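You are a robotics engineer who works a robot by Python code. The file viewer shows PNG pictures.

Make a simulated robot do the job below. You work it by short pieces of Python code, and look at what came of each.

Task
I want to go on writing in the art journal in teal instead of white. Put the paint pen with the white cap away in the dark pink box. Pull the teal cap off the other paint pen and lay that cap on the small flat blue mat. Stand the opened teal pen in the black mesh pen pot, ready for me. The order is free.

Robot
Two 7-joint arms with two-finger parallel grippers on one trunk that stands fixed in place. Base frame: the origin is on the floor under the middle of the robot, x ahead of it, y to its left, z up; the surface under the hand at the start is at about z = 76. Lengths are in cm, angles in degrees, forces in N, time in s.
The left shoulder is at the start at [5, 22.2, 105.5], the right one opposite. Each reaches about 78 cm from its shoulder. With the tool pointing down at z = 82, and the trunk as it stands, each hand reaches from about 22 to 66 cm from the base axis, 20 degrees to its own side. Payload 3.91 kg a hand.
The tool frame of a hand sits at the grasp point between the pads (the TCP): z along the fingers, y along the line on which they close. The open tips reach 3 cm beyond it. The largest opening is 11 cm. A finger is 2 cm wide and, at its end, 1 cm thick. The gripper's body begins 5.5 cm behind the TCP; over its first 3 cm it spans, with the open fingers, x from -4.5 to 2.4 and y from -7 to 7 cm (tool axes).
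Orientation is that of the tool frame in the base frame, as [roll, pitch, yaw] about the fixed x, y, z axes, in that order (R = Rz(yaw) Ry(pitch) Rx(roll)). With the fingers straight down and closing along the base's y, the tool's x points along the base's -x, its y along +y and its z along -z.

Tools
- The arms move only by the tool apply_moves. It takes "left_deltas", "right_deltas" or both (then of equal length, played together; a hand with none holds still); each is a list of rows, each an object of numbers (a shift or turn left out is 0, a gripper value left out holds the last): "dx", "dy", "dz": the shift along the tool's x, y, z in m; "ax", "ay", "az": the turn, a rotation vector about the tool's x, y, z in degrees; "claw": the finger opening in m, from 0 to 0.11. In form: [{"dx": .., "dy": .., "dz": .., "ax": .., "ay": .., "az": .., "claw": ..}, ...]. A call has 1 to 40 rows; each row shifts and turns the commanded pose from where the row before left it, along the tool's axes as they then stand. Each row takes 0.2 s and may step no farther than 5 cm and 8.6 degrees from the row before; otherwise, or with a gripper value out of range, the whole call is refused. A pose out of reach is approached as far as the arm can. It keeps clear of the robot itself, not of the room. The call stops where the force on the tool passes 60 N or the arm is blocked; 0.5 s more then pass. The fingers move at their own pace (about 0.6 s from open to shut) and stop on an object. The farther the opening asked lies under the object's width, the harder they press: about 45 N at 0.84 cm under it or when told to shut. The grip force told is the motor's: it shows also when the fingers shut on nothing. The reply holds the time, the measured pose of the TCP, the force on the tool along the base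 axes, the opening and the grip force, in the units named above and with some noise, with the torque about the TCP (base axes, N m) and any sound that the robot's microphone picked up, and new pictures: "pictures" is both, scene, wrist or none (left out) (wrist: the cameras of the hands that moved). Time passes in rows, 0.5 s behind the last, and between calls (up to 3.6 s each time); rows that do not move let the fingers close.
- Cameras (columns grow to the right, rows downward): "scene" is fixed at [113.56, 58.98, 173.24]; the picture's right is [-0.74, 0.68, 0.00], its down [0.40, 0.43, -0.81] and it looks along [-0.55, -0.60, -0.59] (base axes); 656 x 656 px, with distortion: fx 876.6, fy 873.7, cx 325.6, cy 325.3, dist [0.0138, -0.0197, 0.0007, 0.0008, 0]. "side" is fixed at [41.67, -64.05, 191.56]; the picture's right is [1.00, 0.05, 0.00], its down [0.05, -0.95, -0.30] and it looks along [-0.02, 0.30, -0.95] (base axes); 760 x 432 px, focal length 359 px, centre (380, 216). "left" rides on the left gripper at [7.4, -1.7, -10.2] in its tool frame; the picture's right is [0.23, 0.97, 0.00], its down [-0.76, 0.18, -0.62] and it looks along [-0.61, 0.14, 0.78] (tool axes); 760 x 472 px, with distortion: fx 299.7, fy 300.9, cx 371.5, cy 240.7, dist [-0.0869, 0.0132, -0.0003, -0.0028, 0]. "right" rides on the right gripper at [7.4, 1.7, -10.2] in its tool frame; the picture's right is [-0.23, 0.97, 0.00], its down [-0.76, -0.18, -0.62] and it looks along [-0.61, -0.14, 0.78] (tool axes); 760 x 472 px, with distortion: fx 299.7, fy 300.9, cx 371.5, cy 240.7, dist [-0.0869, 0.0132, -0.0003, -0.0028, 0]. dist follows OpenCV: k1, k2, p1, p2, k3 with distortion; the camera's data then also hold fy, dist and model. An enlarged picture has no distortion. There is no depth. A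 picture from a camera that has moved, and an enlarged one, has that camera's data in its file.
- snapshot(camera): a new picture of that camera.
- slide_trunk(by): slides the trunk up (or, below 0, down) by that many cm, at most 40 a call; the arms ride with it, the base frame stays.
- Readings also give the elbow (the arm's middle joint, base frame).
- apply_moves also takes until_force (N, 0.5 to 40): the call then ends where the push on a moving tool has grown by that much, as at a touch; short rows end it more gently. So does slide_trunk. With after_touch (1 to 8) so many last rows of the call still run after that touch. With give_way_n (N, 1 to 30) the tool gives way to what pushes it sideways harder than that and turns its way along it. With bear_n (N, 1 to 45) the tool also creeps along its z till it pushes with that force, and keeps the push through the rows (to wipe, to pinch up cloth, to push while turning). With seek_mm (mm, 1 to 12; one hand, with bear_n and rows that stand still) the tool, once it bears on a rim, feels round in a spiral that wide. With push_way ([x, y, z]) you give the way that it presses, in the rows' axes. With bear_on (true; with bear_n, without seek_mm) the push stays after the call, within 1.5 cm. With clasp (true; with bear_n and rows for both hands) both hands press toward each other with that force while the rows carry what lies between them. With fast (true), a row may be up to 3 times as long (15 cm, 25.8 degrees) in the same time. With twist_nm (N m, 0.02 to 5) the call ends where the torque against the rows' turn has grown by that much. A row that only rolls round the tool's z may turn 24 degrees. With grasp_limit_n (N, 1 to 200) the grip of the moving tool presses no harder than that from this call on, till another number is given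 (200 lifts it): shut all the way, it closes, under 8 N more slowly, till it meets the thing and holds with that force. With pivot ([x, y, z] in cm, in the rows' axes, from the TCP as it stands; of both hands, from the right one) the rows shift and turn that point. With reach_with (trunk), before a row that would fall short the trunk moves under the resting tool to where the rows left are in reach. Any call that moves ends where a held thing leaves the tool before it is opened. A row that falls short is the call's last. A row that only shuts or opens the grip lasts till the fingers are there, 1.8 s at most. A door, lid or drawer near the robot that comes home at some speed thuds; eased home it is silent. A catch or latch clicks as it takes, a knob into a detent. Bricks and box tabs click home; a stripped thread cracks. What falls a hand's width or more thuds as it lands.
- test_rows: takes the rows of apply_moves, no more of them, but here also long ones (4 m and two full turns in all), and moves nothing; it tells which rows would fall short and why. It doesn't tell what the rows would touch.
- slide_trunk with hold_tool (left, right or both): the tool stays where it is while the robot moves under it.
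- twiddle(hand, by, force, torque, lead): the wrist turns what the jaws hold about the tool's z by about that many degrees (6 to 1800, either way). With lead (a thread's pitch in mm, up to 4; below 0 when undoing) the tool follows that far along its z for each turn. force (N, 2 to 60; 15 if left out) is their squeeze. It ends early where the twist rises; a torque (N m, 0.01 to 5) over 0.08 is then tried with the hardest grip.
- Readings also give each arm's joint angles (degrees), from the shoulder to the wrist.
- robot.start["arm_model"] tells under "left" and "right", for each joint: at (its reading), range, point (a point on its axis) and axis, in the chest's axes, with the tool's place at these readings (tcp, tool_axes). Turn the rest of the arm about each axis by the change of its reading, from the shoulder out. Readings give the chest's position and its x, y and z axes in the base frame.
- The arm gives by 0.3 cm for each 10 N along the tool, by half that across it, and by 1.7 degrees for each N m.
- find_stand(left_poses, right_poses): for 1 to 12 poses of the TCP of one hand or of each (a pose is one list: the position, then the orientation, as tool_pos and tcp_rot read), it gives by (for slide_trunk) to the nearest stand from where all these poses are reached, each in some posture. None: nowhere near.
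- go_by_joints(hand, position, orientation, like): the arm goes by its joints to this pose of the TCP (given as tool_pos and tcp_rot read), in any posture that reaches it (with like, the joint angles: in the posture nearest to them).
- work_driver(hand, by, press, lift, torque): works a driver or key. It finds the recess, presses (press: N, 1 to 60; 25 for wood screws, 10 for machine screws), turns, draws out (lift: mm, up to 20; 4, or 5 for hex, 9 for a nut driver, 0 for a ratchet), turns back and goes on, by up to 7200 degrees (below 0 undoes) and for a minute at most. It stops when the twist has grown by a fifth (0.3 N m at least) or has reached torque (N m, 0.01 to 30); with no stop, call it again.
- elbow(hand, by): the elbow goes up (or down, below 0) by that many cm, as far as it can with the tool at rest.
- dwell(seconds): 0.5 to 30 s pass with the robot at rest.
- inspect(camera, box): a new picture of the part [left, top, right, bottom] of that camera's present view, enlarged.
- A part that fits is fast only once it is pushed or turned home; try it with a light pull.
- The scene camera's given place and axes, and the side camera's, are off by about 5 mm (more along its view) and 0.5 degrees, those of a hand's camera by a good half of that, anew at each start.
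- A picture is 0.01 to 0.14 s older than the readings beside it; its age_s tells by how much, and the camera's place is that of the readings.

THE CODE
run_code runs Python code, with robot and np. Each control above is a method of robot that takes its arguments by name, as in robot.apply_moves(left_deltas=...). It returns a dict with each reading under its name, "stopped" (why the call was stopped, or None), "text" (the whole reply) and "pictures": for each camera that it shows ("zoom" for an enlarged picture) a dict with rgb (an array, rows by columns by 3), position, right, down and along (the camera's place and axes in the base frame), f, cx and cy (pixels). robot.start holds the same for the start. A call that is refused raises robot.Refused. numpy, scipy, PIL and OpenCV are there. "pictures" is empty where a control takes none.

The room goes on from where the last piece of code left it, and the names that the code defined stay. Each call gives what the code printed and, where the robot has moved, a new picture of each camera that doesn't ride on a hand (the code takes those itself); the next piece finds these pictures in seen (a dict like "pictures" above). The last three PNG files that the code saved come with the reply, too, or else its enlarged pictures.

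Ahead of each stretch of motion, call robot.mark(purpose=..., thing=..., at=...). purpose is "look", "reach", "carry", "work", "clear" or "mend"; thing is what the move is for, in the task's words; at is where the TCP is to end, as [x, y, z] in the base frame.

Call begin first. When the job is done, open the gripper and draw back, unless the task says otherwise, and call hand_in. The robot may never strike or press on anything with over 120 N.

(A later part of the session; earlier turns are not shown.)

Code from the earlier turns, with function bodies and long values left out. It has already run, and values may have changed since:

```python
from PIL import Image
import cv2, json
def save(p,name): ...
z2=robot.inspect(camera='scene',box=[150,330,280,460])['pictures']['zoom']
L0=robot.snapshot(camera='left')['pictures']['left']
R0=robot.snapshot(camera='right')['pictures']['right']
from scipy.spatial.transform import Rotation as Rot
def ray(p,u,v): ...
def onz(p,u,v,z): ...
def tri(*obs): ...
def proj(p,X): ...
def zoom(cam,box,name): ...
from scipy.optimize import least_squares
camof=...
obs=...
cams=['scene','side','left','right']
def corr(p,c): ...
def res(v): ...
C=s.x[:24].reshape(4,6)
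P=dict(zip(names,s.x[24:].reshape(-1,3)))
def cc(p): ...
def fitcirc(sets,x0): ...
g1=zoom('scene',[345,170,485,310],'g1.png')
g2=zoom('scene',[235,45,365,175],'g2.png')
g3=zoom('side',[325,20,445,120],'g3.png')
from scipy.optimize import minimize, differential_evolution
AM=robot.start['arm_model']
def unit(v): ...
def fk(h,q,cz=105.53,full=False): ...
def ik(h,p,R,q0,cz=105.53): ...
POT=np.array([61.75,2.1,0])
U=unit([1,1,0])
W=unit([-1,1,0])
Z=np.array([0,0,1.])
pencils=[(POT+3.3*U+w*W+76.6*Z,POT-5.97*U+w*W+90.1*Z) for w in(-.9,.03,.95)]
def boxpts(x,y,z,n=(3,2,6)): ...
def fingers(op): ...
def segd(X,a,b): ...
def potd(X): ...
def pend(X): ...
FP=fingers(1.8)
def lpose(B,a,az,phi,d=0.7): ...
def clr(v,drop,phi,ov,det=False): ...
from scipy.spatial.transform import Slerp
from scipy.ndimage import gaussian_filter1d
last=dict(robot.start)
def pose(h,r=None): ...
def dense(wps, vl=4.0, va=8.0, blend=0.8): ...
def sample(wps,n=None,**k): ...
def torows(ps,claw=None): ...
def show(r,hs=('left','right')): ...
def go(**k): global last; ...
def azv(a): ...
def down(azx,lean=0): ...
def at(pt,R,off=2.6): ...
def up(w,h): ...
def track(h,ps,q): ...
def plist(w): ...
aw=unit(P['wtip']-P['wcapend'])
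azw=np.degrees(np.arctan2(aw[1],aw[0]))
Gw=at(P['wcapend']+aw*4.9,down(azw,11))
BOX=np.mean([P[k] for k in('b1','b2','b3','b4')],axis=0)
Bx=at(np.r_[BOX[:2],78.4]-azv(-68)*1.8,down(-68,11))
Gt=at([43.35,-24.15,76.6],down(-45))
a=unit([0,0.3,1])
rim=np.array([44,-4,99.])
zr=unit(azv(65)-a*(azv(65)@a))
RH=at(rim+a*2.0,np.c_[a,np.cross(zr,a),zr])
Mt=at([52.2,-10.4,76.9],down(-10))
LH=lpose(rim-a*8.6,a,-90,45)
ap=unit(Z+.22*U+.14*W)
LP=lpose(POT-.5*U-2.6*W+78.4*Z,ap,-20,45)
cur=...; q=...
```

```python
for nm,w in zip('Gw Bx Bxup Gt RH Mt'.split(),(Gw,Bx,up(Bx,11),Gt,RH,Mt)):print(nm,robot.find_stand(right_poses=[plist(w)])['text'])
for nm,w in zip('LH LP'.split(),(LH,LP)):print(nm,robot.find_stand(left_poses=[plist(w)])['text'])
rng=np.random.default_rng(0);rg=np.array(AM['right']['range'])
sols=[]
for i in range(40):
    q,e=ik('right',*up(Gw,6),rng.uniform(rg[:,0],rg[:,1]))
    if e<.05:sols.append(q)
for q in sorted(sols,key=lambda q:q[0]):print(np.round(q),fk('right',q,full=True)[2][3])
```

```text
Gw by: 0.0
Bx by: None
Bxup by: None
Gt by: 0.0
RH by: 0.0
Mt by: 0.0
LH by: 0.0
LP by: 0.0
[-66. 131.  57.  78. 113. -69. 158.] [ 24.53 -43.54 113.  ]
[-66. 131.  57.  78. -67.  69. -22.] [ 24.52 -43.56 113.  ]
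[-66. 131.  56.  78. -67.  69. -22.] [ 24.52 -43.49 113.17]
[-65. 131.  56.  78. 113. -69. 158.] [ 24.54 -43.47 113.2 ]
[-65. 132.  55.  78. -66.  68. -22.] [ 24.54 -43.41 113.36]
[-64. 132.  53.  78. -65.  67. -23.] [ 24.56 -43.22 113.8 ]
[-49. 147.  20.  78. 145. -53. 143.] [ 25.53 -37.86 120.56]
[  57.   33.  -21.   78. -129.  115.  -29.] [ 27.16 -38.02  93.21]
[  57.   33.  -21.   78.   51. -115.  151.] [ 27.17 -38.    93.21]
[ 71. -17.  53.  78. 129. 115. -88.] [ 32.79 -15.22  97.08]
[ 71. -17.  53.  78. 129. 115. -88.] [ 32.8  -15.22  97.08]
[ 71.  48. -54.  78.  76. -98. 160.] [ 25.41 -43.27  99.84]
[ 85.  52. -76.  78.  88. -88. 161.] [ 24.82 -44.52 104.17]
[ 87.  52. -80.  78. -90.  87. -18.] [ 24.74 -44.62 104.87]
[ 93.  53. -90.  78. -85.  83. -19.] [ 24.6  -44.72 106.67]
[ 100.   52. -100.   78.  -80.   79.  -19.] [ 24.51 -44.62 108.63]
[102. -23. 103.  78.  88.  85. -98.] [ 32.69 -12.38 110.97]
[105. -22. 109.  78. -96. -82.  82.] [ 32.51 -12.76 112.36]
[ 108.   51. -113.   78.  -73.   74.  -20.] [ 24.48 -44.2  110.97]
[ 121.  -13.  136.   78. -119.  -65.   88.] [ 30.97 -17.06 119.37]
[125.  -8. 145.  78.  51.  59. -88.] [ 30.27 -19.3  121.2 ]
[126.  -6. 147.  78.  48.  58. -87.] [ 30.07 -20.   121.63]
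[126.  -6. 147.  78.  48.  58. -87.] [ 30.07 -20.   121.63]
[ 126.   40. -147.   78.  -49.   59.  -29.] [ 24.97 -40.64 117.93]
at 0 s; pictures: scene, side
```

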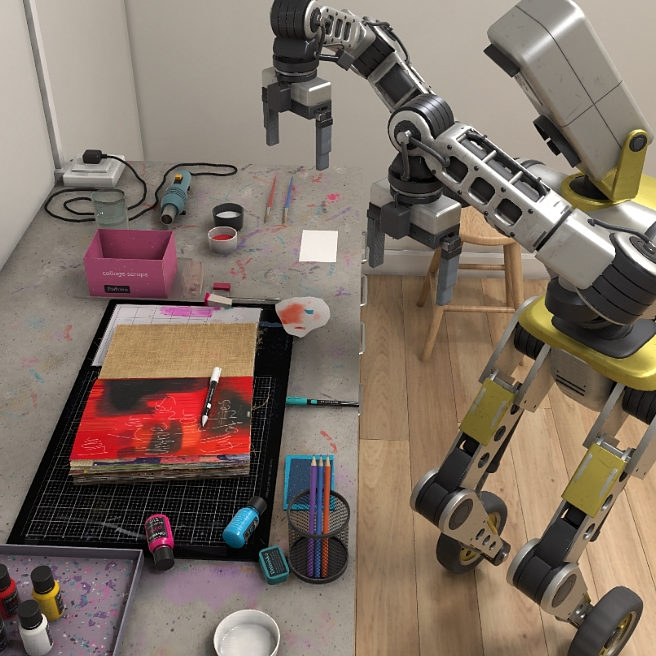

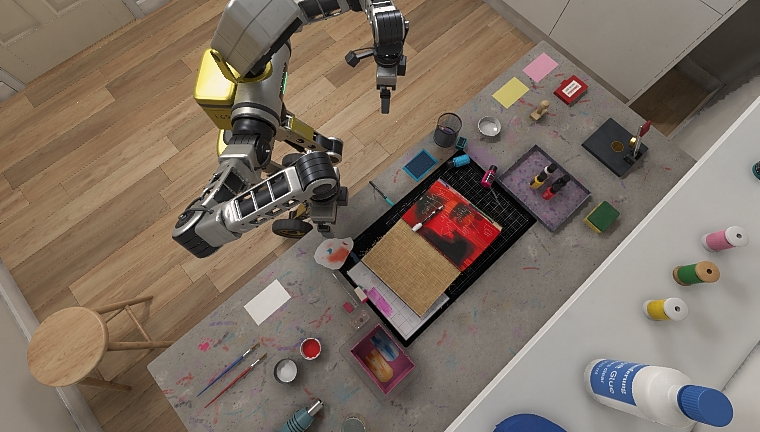

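```python
qn=np.array([100,52,-100,78,-80,79,-19.])
for az in(-68,-55):
  for lean in(11,13,15,17,20):
    w=at(np.r_[BOX[:2],78.4]-azv(az)*2.0,down(az,lean))
    q,e=ik('right',*w,qn);pts=fk('right',q,full=True)[2]
    print(az,lean,np.round(q),round(e,2),np.linalg.norm(pts[5]-pts[1]).round(1),robot.find_stand(right_poses=[plist(w),plist(up(w,10))])['text'])
q0=np.array(last['right_joint angles'])
for qn2 in([100,52,-100,78,-80,79,-19.],[126,40,-147,78,-49,59,-29]):
  for s in np.linspace(0,1,7):
    p,R,pts=fk('right',q0+(np.array(qn2)-q0)*s,full=True);print(p,R[:,2],pts[3])
```

```text
-68 11 [  87.   65. -106.   30.  -80.   70.   33.] 0.0 57.6 by: None
-68 13 [  89.   68. -107.   36.  -83.   68.   37.] 0.0 56.9 by: None
-68 15 [  90.   70. -108.   41.  -86.   66.   41.] 0.0 56.2 by: None
-68 17 [  90.   72. -108.   45.  -89.   65.   44.] 0.0 55.6 by: 0.0
-68 20 [  91.   74. -108.   51.  -94.   62.   49.] 0.0 54.6 by: 0.0
-55 11 [  87.   68. -105.   32.  -79.   69.   19.] 0.0 57.4 by: None
-55 13 [  88.   71. -106.   38.  -81.   67.   23.] 0.0 56.6 by: None
-55 15 [  89.   73. -107.   43.  -84.   64.   26.] 0.0 55.9 by: None
-55 17 [  90.   75. -108.   47.  -86.   62.   29.] 0.0 55.2 by: 0.0
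-55 20 [  91.   78. -108.   53.  -90.   59.   33.] 0.0 54.2 by: 0.0
[ 29.2  -38.99 113.92] [-0.  0. -1.] [  4.69 -47.95 120.61]
[ 30.78 -44.36 108.8 ] [ 0.09  0.21 -0.97] [  3.25 -50.56 114.64]
[ 34.16 -46.05 102.18] [ 0.14  0.37 -0.92] [  4.83 -51.86 108.86]
[ 39.15 -43.84  95.99] [ 0.13  0.45 -0.88] [  8.95 -51.78 104.67]
[ 44.61 -39.06  91.62] [ 0.1   0.45 -0.89] [ 14.54 -50.39 103.08]
[ 49.6  -34.09  89.47] [ 0.08  0.35 -0.93] [ 20.24 -47.87 104.5 ]
[ 54.12 -31.39  89.83] [ 0.13  0.13 -0.98] [ 24.69 -44.46 108.64]
[ 29.2  -38.99 113.92] [-0.  0. -1.] [  4.69 -47.95 120.61]
[ 31.16 -43.21 106.89] [ 0.08  0.35 -0.94] [  3.16 -50.94 113.37]
[ 35.8  -41.6   99.11] [ 0.1   0.59 -0.8 ] [  6.07 -52.   106.88]
[ 41.43 -35.24  93.06] [ 0.04  0.7  -0.71] [ 12.11 -51.14 103.6 ]
[ 45.93 -28.23  89.1 ] [-0.04  0.66 -0.75] [ 18.87 -48.65 104.76]
[ 49.64 -25.89  87.06] [-0.03  0.47 -0.88] [ 23.81 -44.97 110.06]
[ 54.04 -31.6   89.77] [ 0.13  0.13 -0.98] [ 25.05 -40.52 117.99]
at 0 s; pictures: scene, side
```

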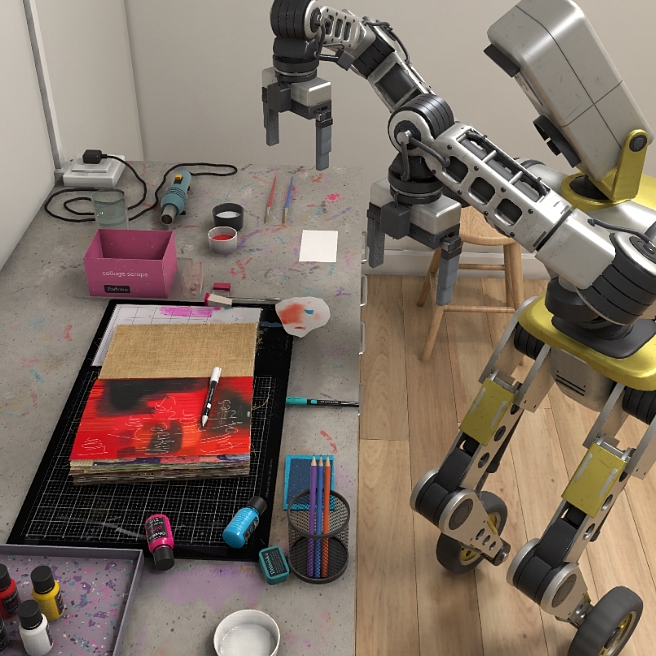

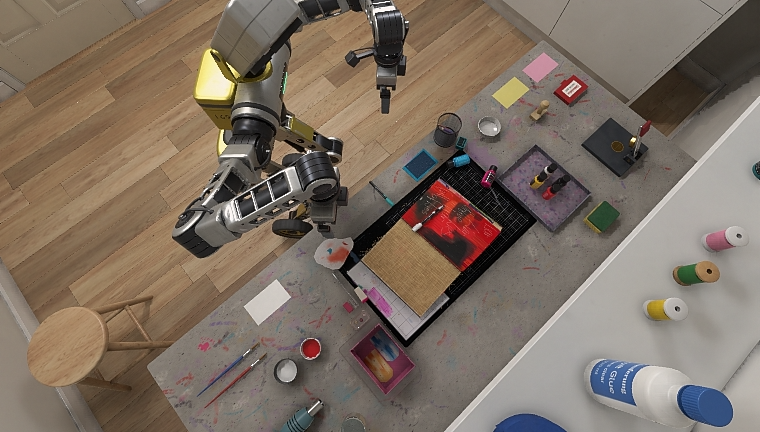

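```python
Gw=at(P['wcapend']+aw*4.9,down(azw,13))
robot.mark(purpose='reach',thing='paint pen with the white cap',at=[float(v) for v in Gw[0]])
pl=plist(up(Gw,7))
last=robot.go_by_joints(hand='right',position=pl[:3],orientation=pl[3:],like=[100,52,-100,78,-80,79,-19]);show(last,['right'])
R1=robot.snapshot(camera='right')['pictures']['right']
def mark(p,pts,name,scale=1):
    im=cv2.resize(np.ascontiguousarray(p['rgb']).astype(np.uint8),None,fx=scale,fy=scale,interpolation=cv2.INTER_CUBIC)
    for X in pts:
        u,v=(proj(p,X)+.5)*scale-.5
        if abs(u)<1e4 and abs(v)<1e4:cv2.circle(im,(int(round(u)),int(round(v))),2,(0,255,0),-1)
    Image.fromarray(im).save(name)
mark(R1,[P['wtip'],P['wcapend'],P['wcaprim'],P['jr'],P['tcapend'],P['trear']],'r.png',1.5)
```

```text
t 3.9 stopped None chest [0.07, 0.01, 105.51]
right tool_pos=[54.1, -31.72, 90.56] tcp_rot=[-179.9, -12.8, 43.7] ft_force=[-0.3, 0.2, 0.5] width=10.99 gripper_force=0.2 joint angles=[98.6, 53.6, -96.1, 78.7, -80.9, 79.6, -19.1] elbow=[24.12, -44.78, 108.2]
at 4 s; pictures: scene, side, r.png
```

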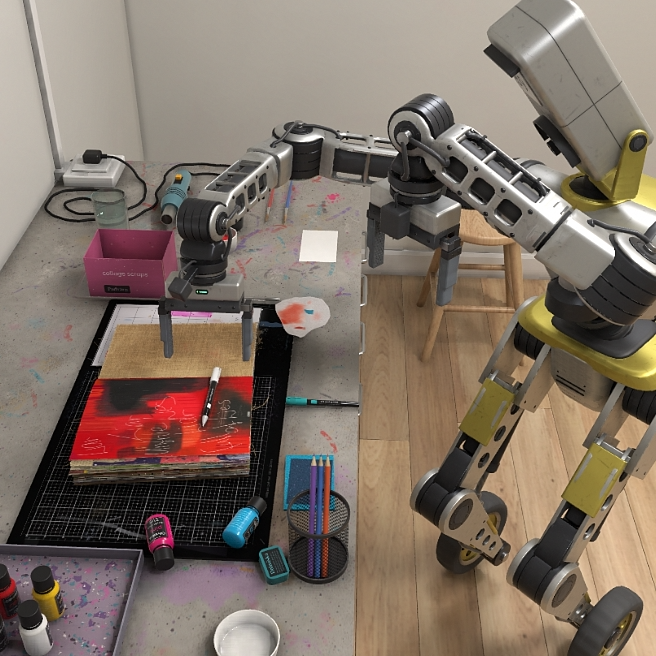

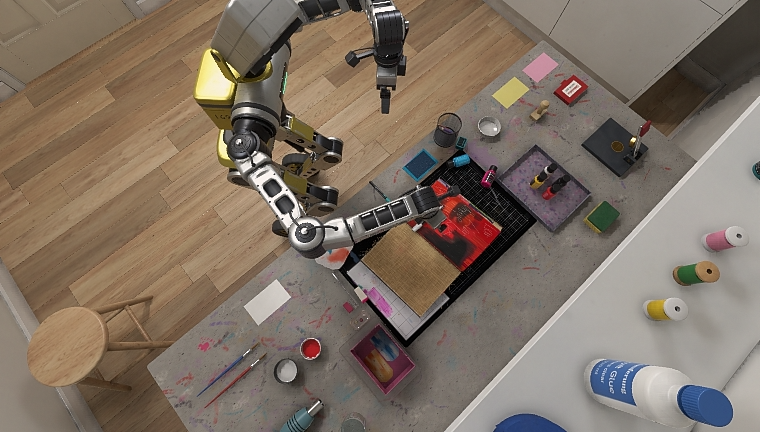

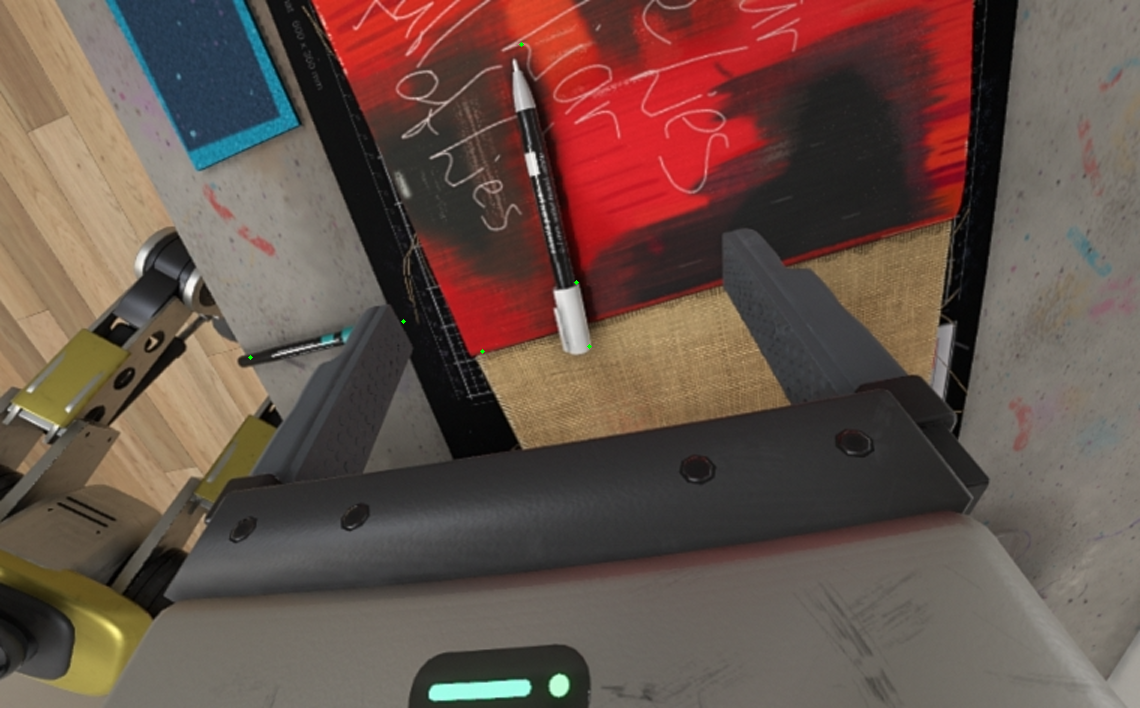

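```python
y1=zoom('right',[230,20,540,260],'y1.png')
y2=zoom('right',[100,40,330,260],'y2.png')
y3=zoom('scene',[145,275,275,405],'y3.png')
pR,RR=pose('right');pR1,RR1=pR,RR
tips=[pR+RR@[x,y,3] for x in(1,-1) for y in(5.5,-5.5)]
mark(y1,tips,'y1.png');camof[id(y3)]='scene';mark(cc(y3),tips,'y3.png')
print([proj(y1,t) for t in tips],[proj(cc(y3),t) for t in tips])
```

```text
[array([562.25, 267.57]), array([155.14, 354.89]), array([561.69, 337.43]), array([184.53, 411.68])] [array([137.24, 418.6 ]), array([493.29, 434.55]), array([151.74, 390.97]), array([503.06, 406.58])]
at 4 s; pictures: y2.png, y1.png, y3.png
```

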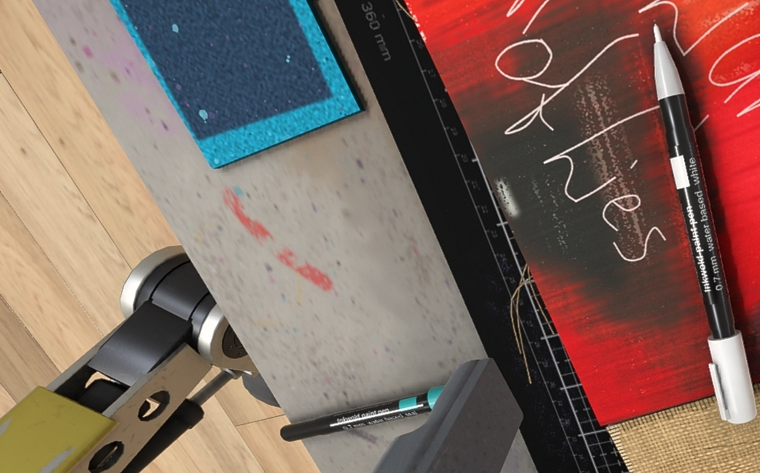

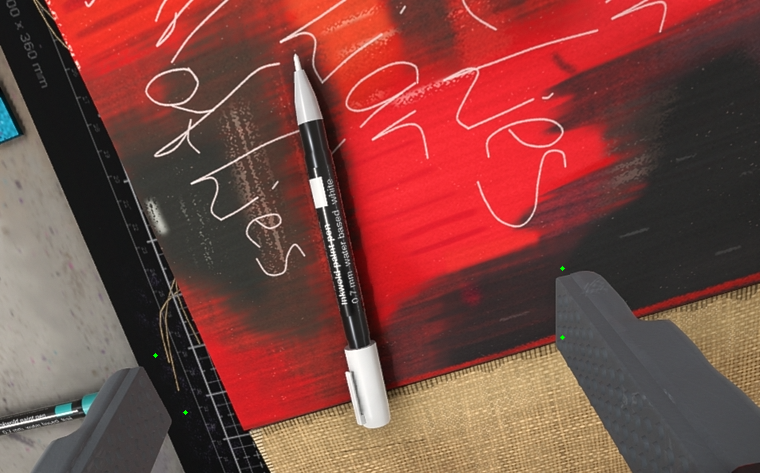

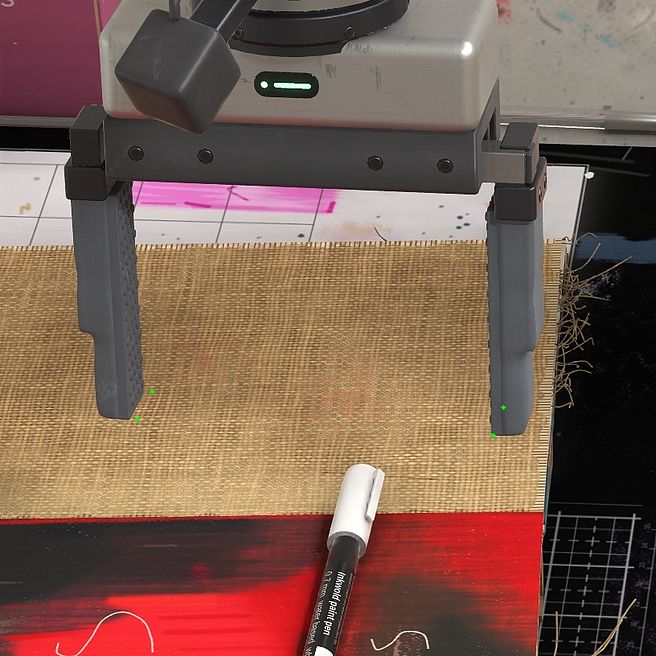

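```python
for p in(y1,y2,R1,R0):camof[id(p)]='right'
for p in(g1,g2,y3):camof[id(p)]='scene'
camof[id(g3)]='side';camof[id(L0)]='left'
def corr(p,c):
    q=dict(p);A=np.c_[p['right'],p['down'],p['along']];B=A@Rot.from_rotvec(np.radians(c[3:6])).as_matrix()
    q['position']=np.array(p['position'])+A@c[:3];q['right'],q['down'],q['along']=B.T
    return q
obs['wtip']+=[(y1,296,55)];obs['wcapend']+=[(y1,375,420)];obs['wcaprim']+=[(y1,360,346)];obs['jr']+=[(y1,246,430)]
obs['m1']+=[(y2,361,109)];obs['m2']+=[(y2,214,166)];obs['trear']+=[(y2,282,434)]
pl0=pose('left',robot.start);pr0=pose('right',robot.start);pr1=(pR1,RR1)
fobs=[(y1,pr1,1,1,556,277),(y1,pr1,-1,1,556,345),(y1,pr1,1,-1,141,366),(y1,pr1,-1,-1,171,423),
      (y3,pr1,1,1,131,419),(y3,pr1,1,-1,492,435),(g1,pl0,-1,-1,135,460),(g1,pl0,1,-1,181,436),(g2,pr0,-1,-1,177,511),(g2,pr0,1,-1,222,492),
      (L0,pl0,1,-1,260,153),(L0,pl0,1,1,481,201),(L0,pl0,-1,1,467,232)]
def fit():
    global C,P,FT
    names=list(obs);X0=np.array([tri(*obs[n])[0] for n in names])
    def res(v):
        C=v[:24].reshape(4,6);f=v[24:27];X=v[27:].reshape(-1,3);r=[];cache={}
        def q(p):
            if id(p) not in cache:cache[id(p)]=corr(p,C[cams.index(camof[id(p)])])
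            return cache[id(p)]
        for n,x in zip(names,X):
            for p,u,w in obs[n]:r+=list((proj(q(p),x)-[u,w])/2)
        for p,(t,R),sx,sy,u,w in fobs:r+=list((proj(q(p),t+R@(f*[sx,sy,1]))-[u,w])/2)
        s=np.array([[.5,.5,.9]+[.4]*3]*2+[[.25]*3+[.3]*3]*2)
        return np.r_[r,(C/s).ravel(),(f-[1,5.55,3])/.07]
    s=least_squares(res,np.r_[np.zeros(24),1,5.5,3,X0.ravel()],loss='soft_l1')
    C=s.x[:24].reshape(4,6);FT=s.x[24:27];P=dict(zip(names,s.x[27:].reshape(-1,3)))
    print(C,FT,np.abs(s.fun).max(),s.fun.std())
    for n in names:print(n,P[n])
fit()
# ink marks on the page give its height
for o in([(cc(z2),280,509),(cc(y1),281,41)],[(cc(z2),290,495),(cc(y1),279,64)],[(cc(z2),466,466),(cc(y1),155,155)],[(cc(z2),127,375),(cc(y1),478,182)],[(cc(z2),403,391),(cc(y1),253,243)]):print(tri(*o))
```

```text
[[-0.26  0.59  0.13 -0.31  0.45 -0.44]
 [ 0.04  0.11  0.23 -0.28  0.04 -0.06]
 [ 0.02  0.09 -0.07  0.07 -0.06  0.35]
 [ 0.28 -0.33  0.05 -0.27 -0.03  0.16]] [0.99 5.59 2.98] 4.1147720465427255 0.6511653071847207
tcapend [ 44.19 -24.98  76.61]
tcaprim [ 41.8  -22.55  76.57]
trear [ 35.72 -16.42  76.44]
wcapend [ 50.76 -34.52  81.25]
wtip [ 60.36 -25.46  80.7 ]
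wcaprim [ 53.17 -32.3   81.04]
m1 [ 52.17 -15.73  76.2 ]
m2 [ 46.71 -10.81  76.19]
m3 [59.49 -7.68 76.15]
m4 [54.01 -2.75 76.1 ]
b1 [ 52.08 -73.88  84.76]
b2 [ 41.53 -63.31  84.86]
b3 [ 33.83 -71.01  84.87]
b4 [ 44.33 -81.59  84.78]
jr [ 46.93 -30.06  80.16]
pen_or [56.66 -1.45 90.12]
pen_pu [57.99 -2.74 90.14]
(array([ 60.43, -24.78,  80.18]), array([0.01, 0.01]))
(array([ 59.85, -25.04,  80.21]), array([0.01, 0.01]))
(array([ 55.13, -22.43,  80.28]), array([0.01, 0.01]))
(array([ 60.35, -32.87,  80.19]), array([0.03, 0.03]))
(array([ 54.21, -26.78,  79.91]), array([0.01, 0.01]))
at 4 s; pictures: none, as the robot has not moved
```

```python
aw=unit((P['wtip']-P['wcapend'])*[1,1,0]);azw=np.degrees(np.arctan2(aw[1],aw[0]))
g=P['wcapend']+aw*4.8;g[2]=80.88
Gw=at(g,down(azw,13));print(Gw[0],azw,np.linalg.norm(P['wtip']-P['wcapend']))
BOX=np.mean([P[k] for k in('b1','b2','b3','b4')],axis=0);print(BOX)
Bx=at(np.r_[BOX[:2],78.5]-azv(-66)*1.75,down(-66,13))
print(robot.test_rows(right_deltas=torows([pose('right'),Gw,up(Gw,9),up(Bx,11),Bx,up(Bx,11),up(Gt,10),Gt,up(Gt,10),RH,up(Mt,12),Mt]))['text'])
robot.mark(purpose='reach',thing='paint pen with the white cap',at=[float(v) for v in Gw[0]])
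r=go(right_deltas=torows(sample([pose('right'),Gw],vl=1.6),{0:3.2}),pictures='wrist')
save(r['pictures']['right'],'r.png');y=zoom('scene',[160,330,270,440],'y.png')
```

```text
[ 53.83 -31.63  83.41] 43.35413292342612 13.207450491303666
[ 42.94 -72.45  84.82]
right hand would fall short: row 10, 11 (row 10: the arm would meet the other arm; short by 6.8 cm and 50.0 degrees; another posture of the arm reaches the last pose; with reach_with the robot looks for a place from which the rows are in reach)
t 5.5 stopped None chest [0.06, 0.0, 105.52]
right tool_pos=[53.83, -31.44, 83.55] tcp_rot=[-179.9, -12.8, 43.7] ft_force=[1.1, 0.3, -0.4] width=3.2 gripper_force=0.0 joint angles=[90.8, 54.0, -97.7, 80.0, -84.1, 71.0, -18.7] elbow=[24.08, -45.12, 105.23]
> right joints allow a turn about the tool's z of: [190.0, -150.0]
at 6 s; pictures: scene, side, r.png, y.png
```

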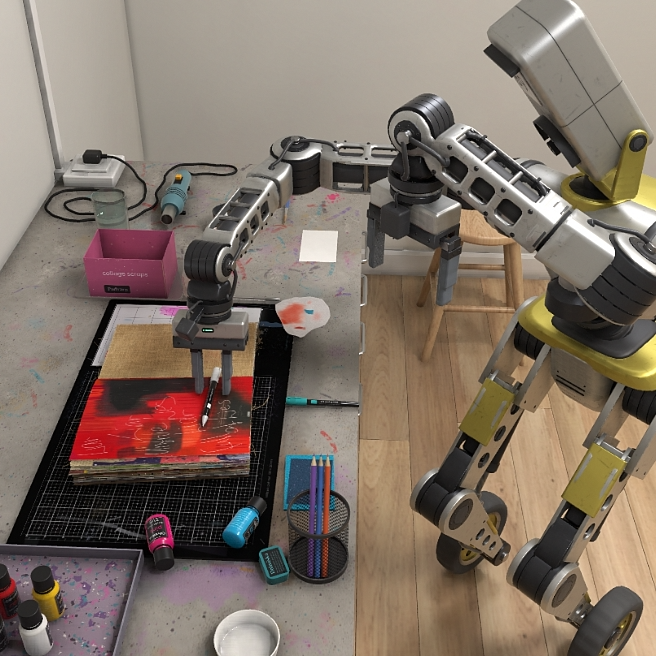

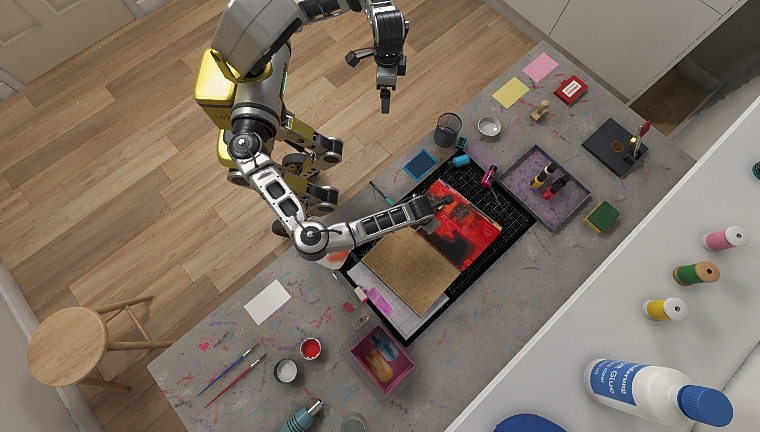

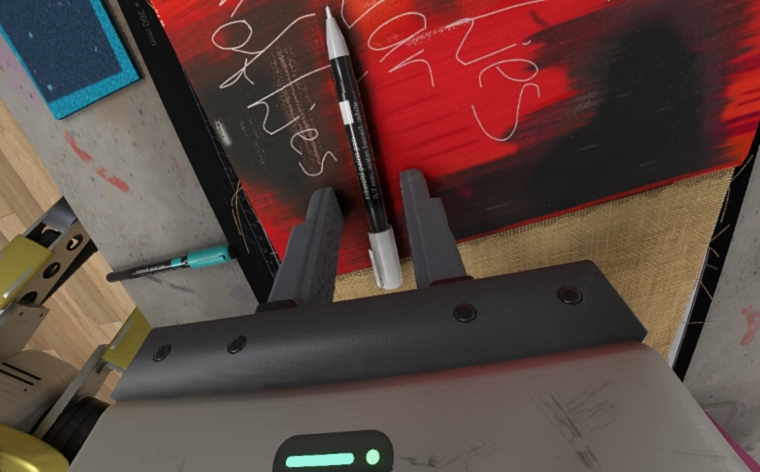

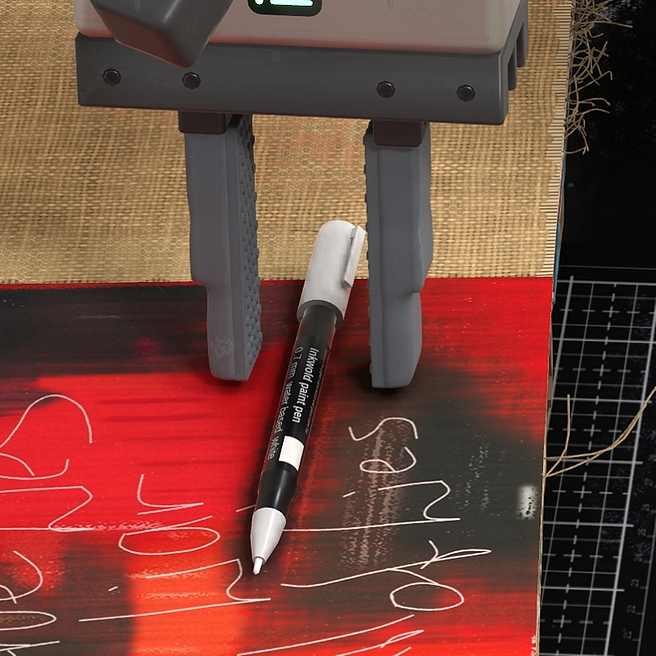

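```python
print(fk('right',last['right_joint angles'])[0])
r=go(right_deltas=[{'dz':0.001,'claw':0.0},{},{}],grasp_limit_n=25,pictures='wrist')
save(r['pictures']['right'],'r.png');y=zoom('scene',[160,330,270,440],'y.png')
```

```text
[ 53.79 -31.52  83.63]
t 7.3 stopped None chest [0.04, 0.01, 105.52]
right tool_pos=[53.87, -31.47, 83.54] tcp_rot=[180.0, -13.3, 43.7] ft_force=[-0.4, -0.2, 2.7] width=0.82 gripper_force=28.7 joint angles=[90.7, 54.2, -97.6, 80.2, -84.1, 70.5, -18.8] elbow=[23.81, -45.32, 105.38]
> right joints allow a turn about the tool's z of: [190.0, -150.0]
at 7 s; pictures: scene, side, r.png, y.png
```

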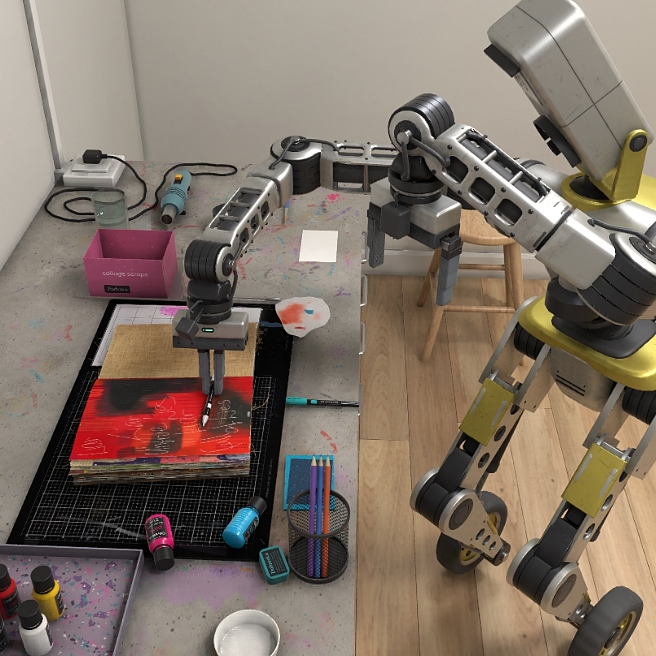

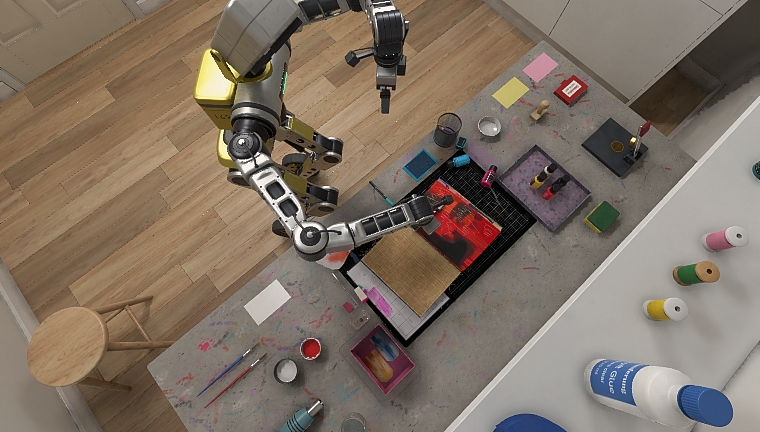

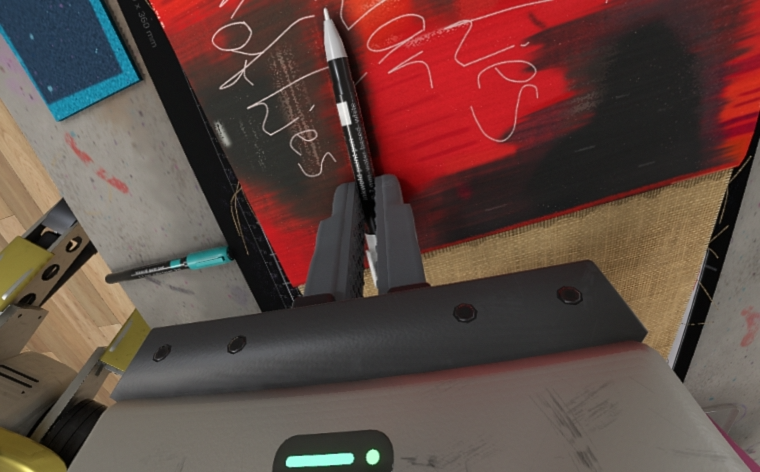

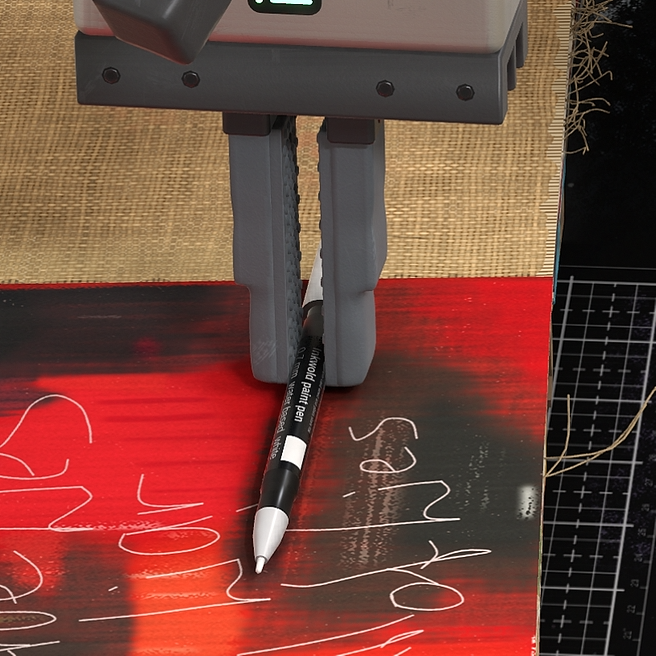

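```python
Bx=at(np.r_[BOX[:2],78.55]-azv(-66)*1.65,down(-66,13))
robot.mark(purpose='carry',thing='paint pen with the white cap',at=[float(v) for v in Bx[0]])
c=pose('right')
r=go(right_deltas=torows(sample([c,up(c,7),up(Bx,9.5)],blend=.6)),pictures='wrist')
R2=r['pictures']['right'];camof[id(R2)]='right'
mark(cc(R2),[P[k] for k in('b1','b2','b3','b4')],'r.png',1.5);y4=zoom('scene',[55,140,215,300],'y.png')
```

```text
t 11.4 stopped None chest [0.05, 0.0, 105.48]
right tool_pos=[41.75, -70.36, 90.37] tcp_rot=[-179.9, -13.4, -65.9] ft_force=[0.1, 0.5, -0.5] width=0.82 gripper_force=28.9 joint angles=[100.9, 70.6, -99.9, 39.2, -95.5, 81.9, 34.6] elbow=[16.8, -49.44, 107.42]
> right joints allow a turn about the tool's z of: [130.0, -200.0]
at 11 s; pictures: scene, side, r.png, y.png
```

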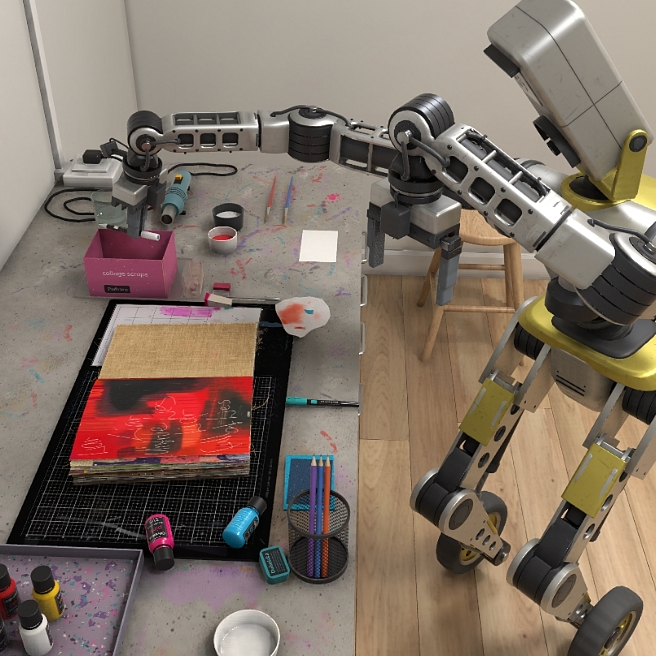

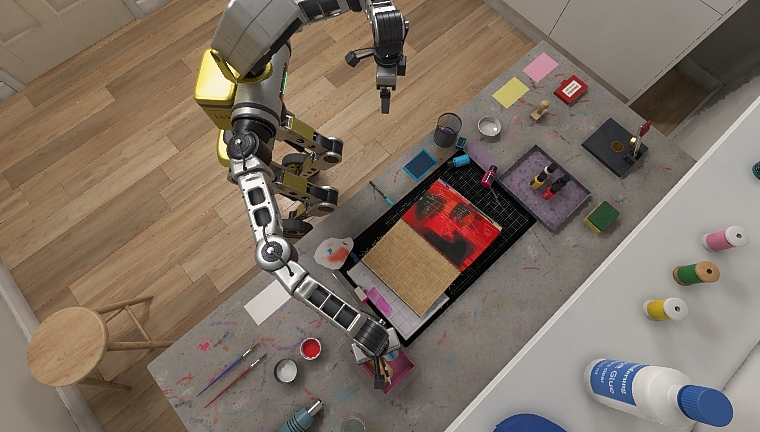

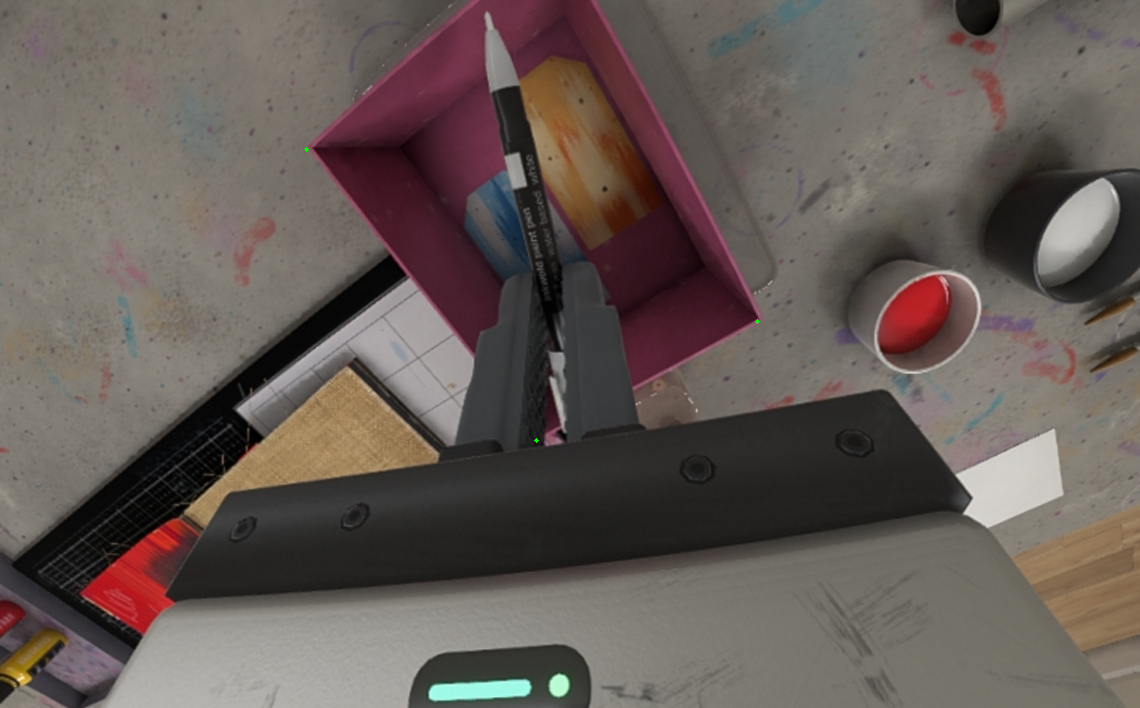

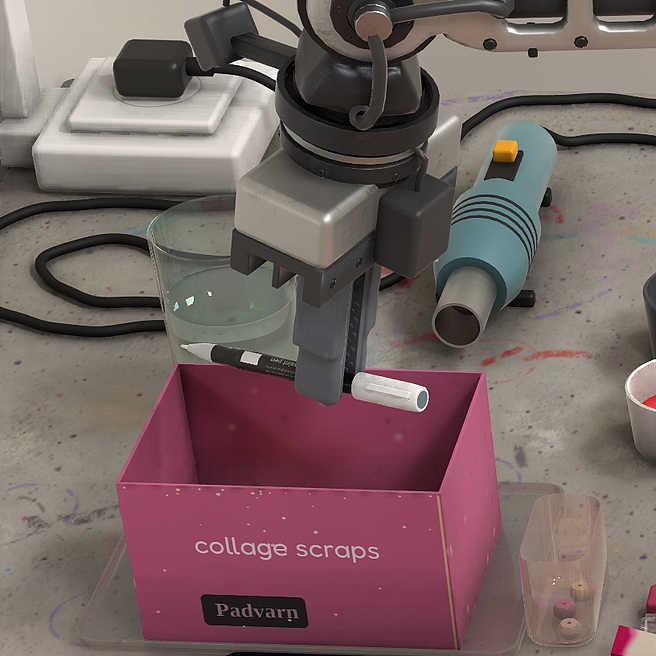

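```python
r=go(right_deltas=torows(sample([pose('right'),Bx],vl=1.8)),pictures='wrist')
save(r['pictures']['right'],'r.png');y4=zoom('scene',[65,180,205,310],'y.png')
```

```text
t 13.1 stopped None chest [0.06, -0.01, 105.48]
right tool_pos=[42.02, -70.47, 81.33] tcp_rot=[179.8, -12.9, -66.2] ft_force=[0.0, 0.6, -0.1] width=0.82 gripper_force=29.0 joint angles=[85.3, 68.2, -99.3, 35.4, -87.4, 70.0, 34.8] elbow=[17.71, -49.0, 103.91]
> right joints allow a turn about the tool's z of: [130.0, -200.0]
at 13 s; pictures: scene, side, r.png, y.png
```

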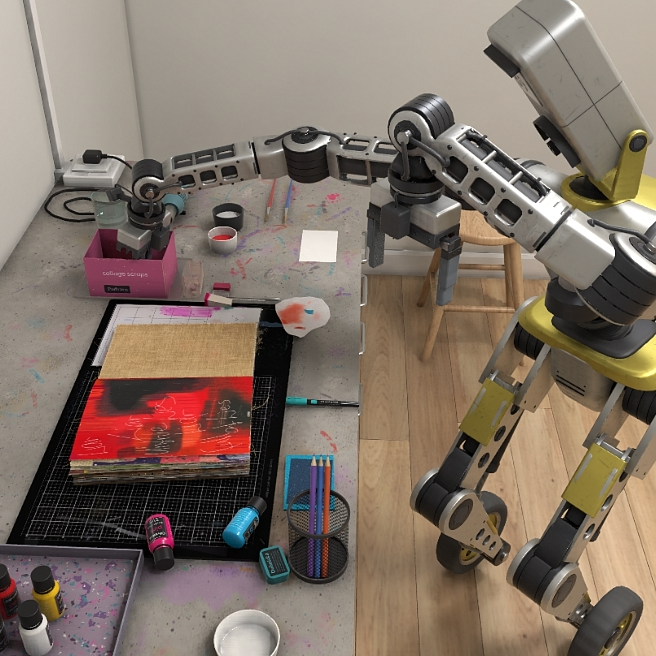

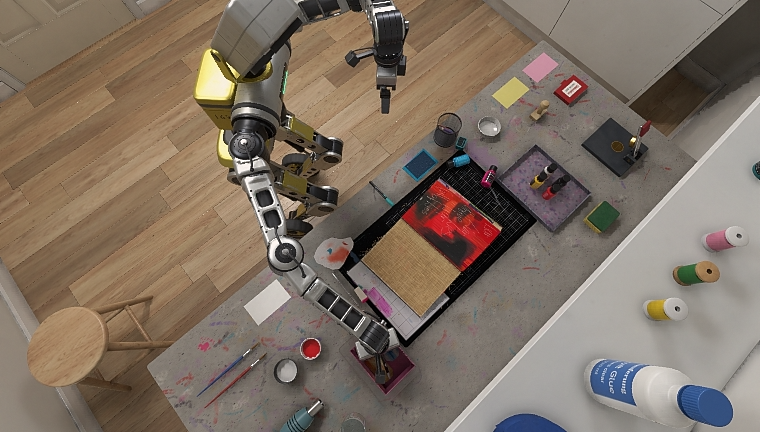

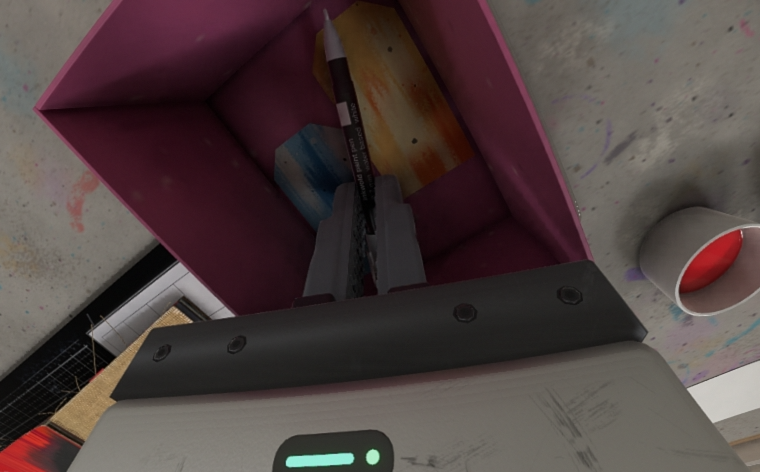

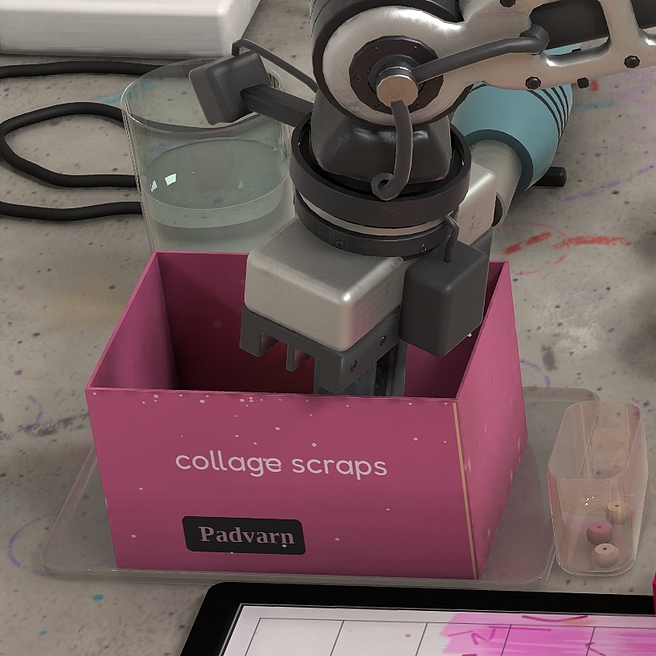

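```python
c=pose('right');c2=up(c,-.4)
robot.mark(purpose='clear',thing='paint pen with the white cap',at=[float(v) for v in c2[0]])
r=go(right_deltas=torows([c,c2])+[{'claw':.032},{}],pictures='wrist');save(r['pictures']['right'],'r0.png')
at_=unit((P['tcapend']-P['trear'])*[1,1,0]);azt=np.degrees(np.arctan2(at_[1],at_[0]))
g=P['tcaprim']+at_*2.0;g[2]=76.6;Gt=at(g,down(azt))
robot.mark(purpose='reach',thing='teal cap',at=[float(v) for v in Gt[0]])
c=pose('right')
r=go(right_deltas=torows(sample([c,up(c,11.5),up(Gt,8.5),up(Gt,5)],blend=.55)),pictures='wrist')
R3=r['pictures']['right'];camof[id(R3)]='right'
mark(cc(R3),[P[k] for k in('tcapend','tcaprim','trear','m1','m2','jr')],'r.png',1.5);y4=zoom('side',[320,300,440,410],'y.png')
```

```text
t 14.0 stopped None chest [0.06, 0.0, 105.48]
right tool_pos=[42.2, -70.54, 80.78] tcp_rot=[179.8, -13.0, -66.2] ft_force=[-0.4, -0.9, -0.3] width=3.24 gripper_force=0.0 joint angles=[84.6, 67.7, -99.2, 34.5, -86.9, 69.6, 34.3] elbow=[17.96, -49.05, 104.13]
> right joints allow a turn about the tool's z of: [130.0, -200.0]
t 18.1 stopped None chest [0.05, 0.0, 105.58]
right tool_pos=[43.06, -24.1, 84.54] tcp_rot=[-179.8, 0.2, -45.5] ft_force=[0.0, -0.5, 0.0] width=3.24 gripper_force=0.0 joint angles=[96.4, 54.5, -101.9, 106.7, -88.2, 82.3, 97.2] elbow=[23.66, -45.33, 107.29]
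> right joints allow a turn about the tool's z of: [70.0, -260.0]
at 18 s; pictures: scene, side, r0.png, r.png, y.png
```

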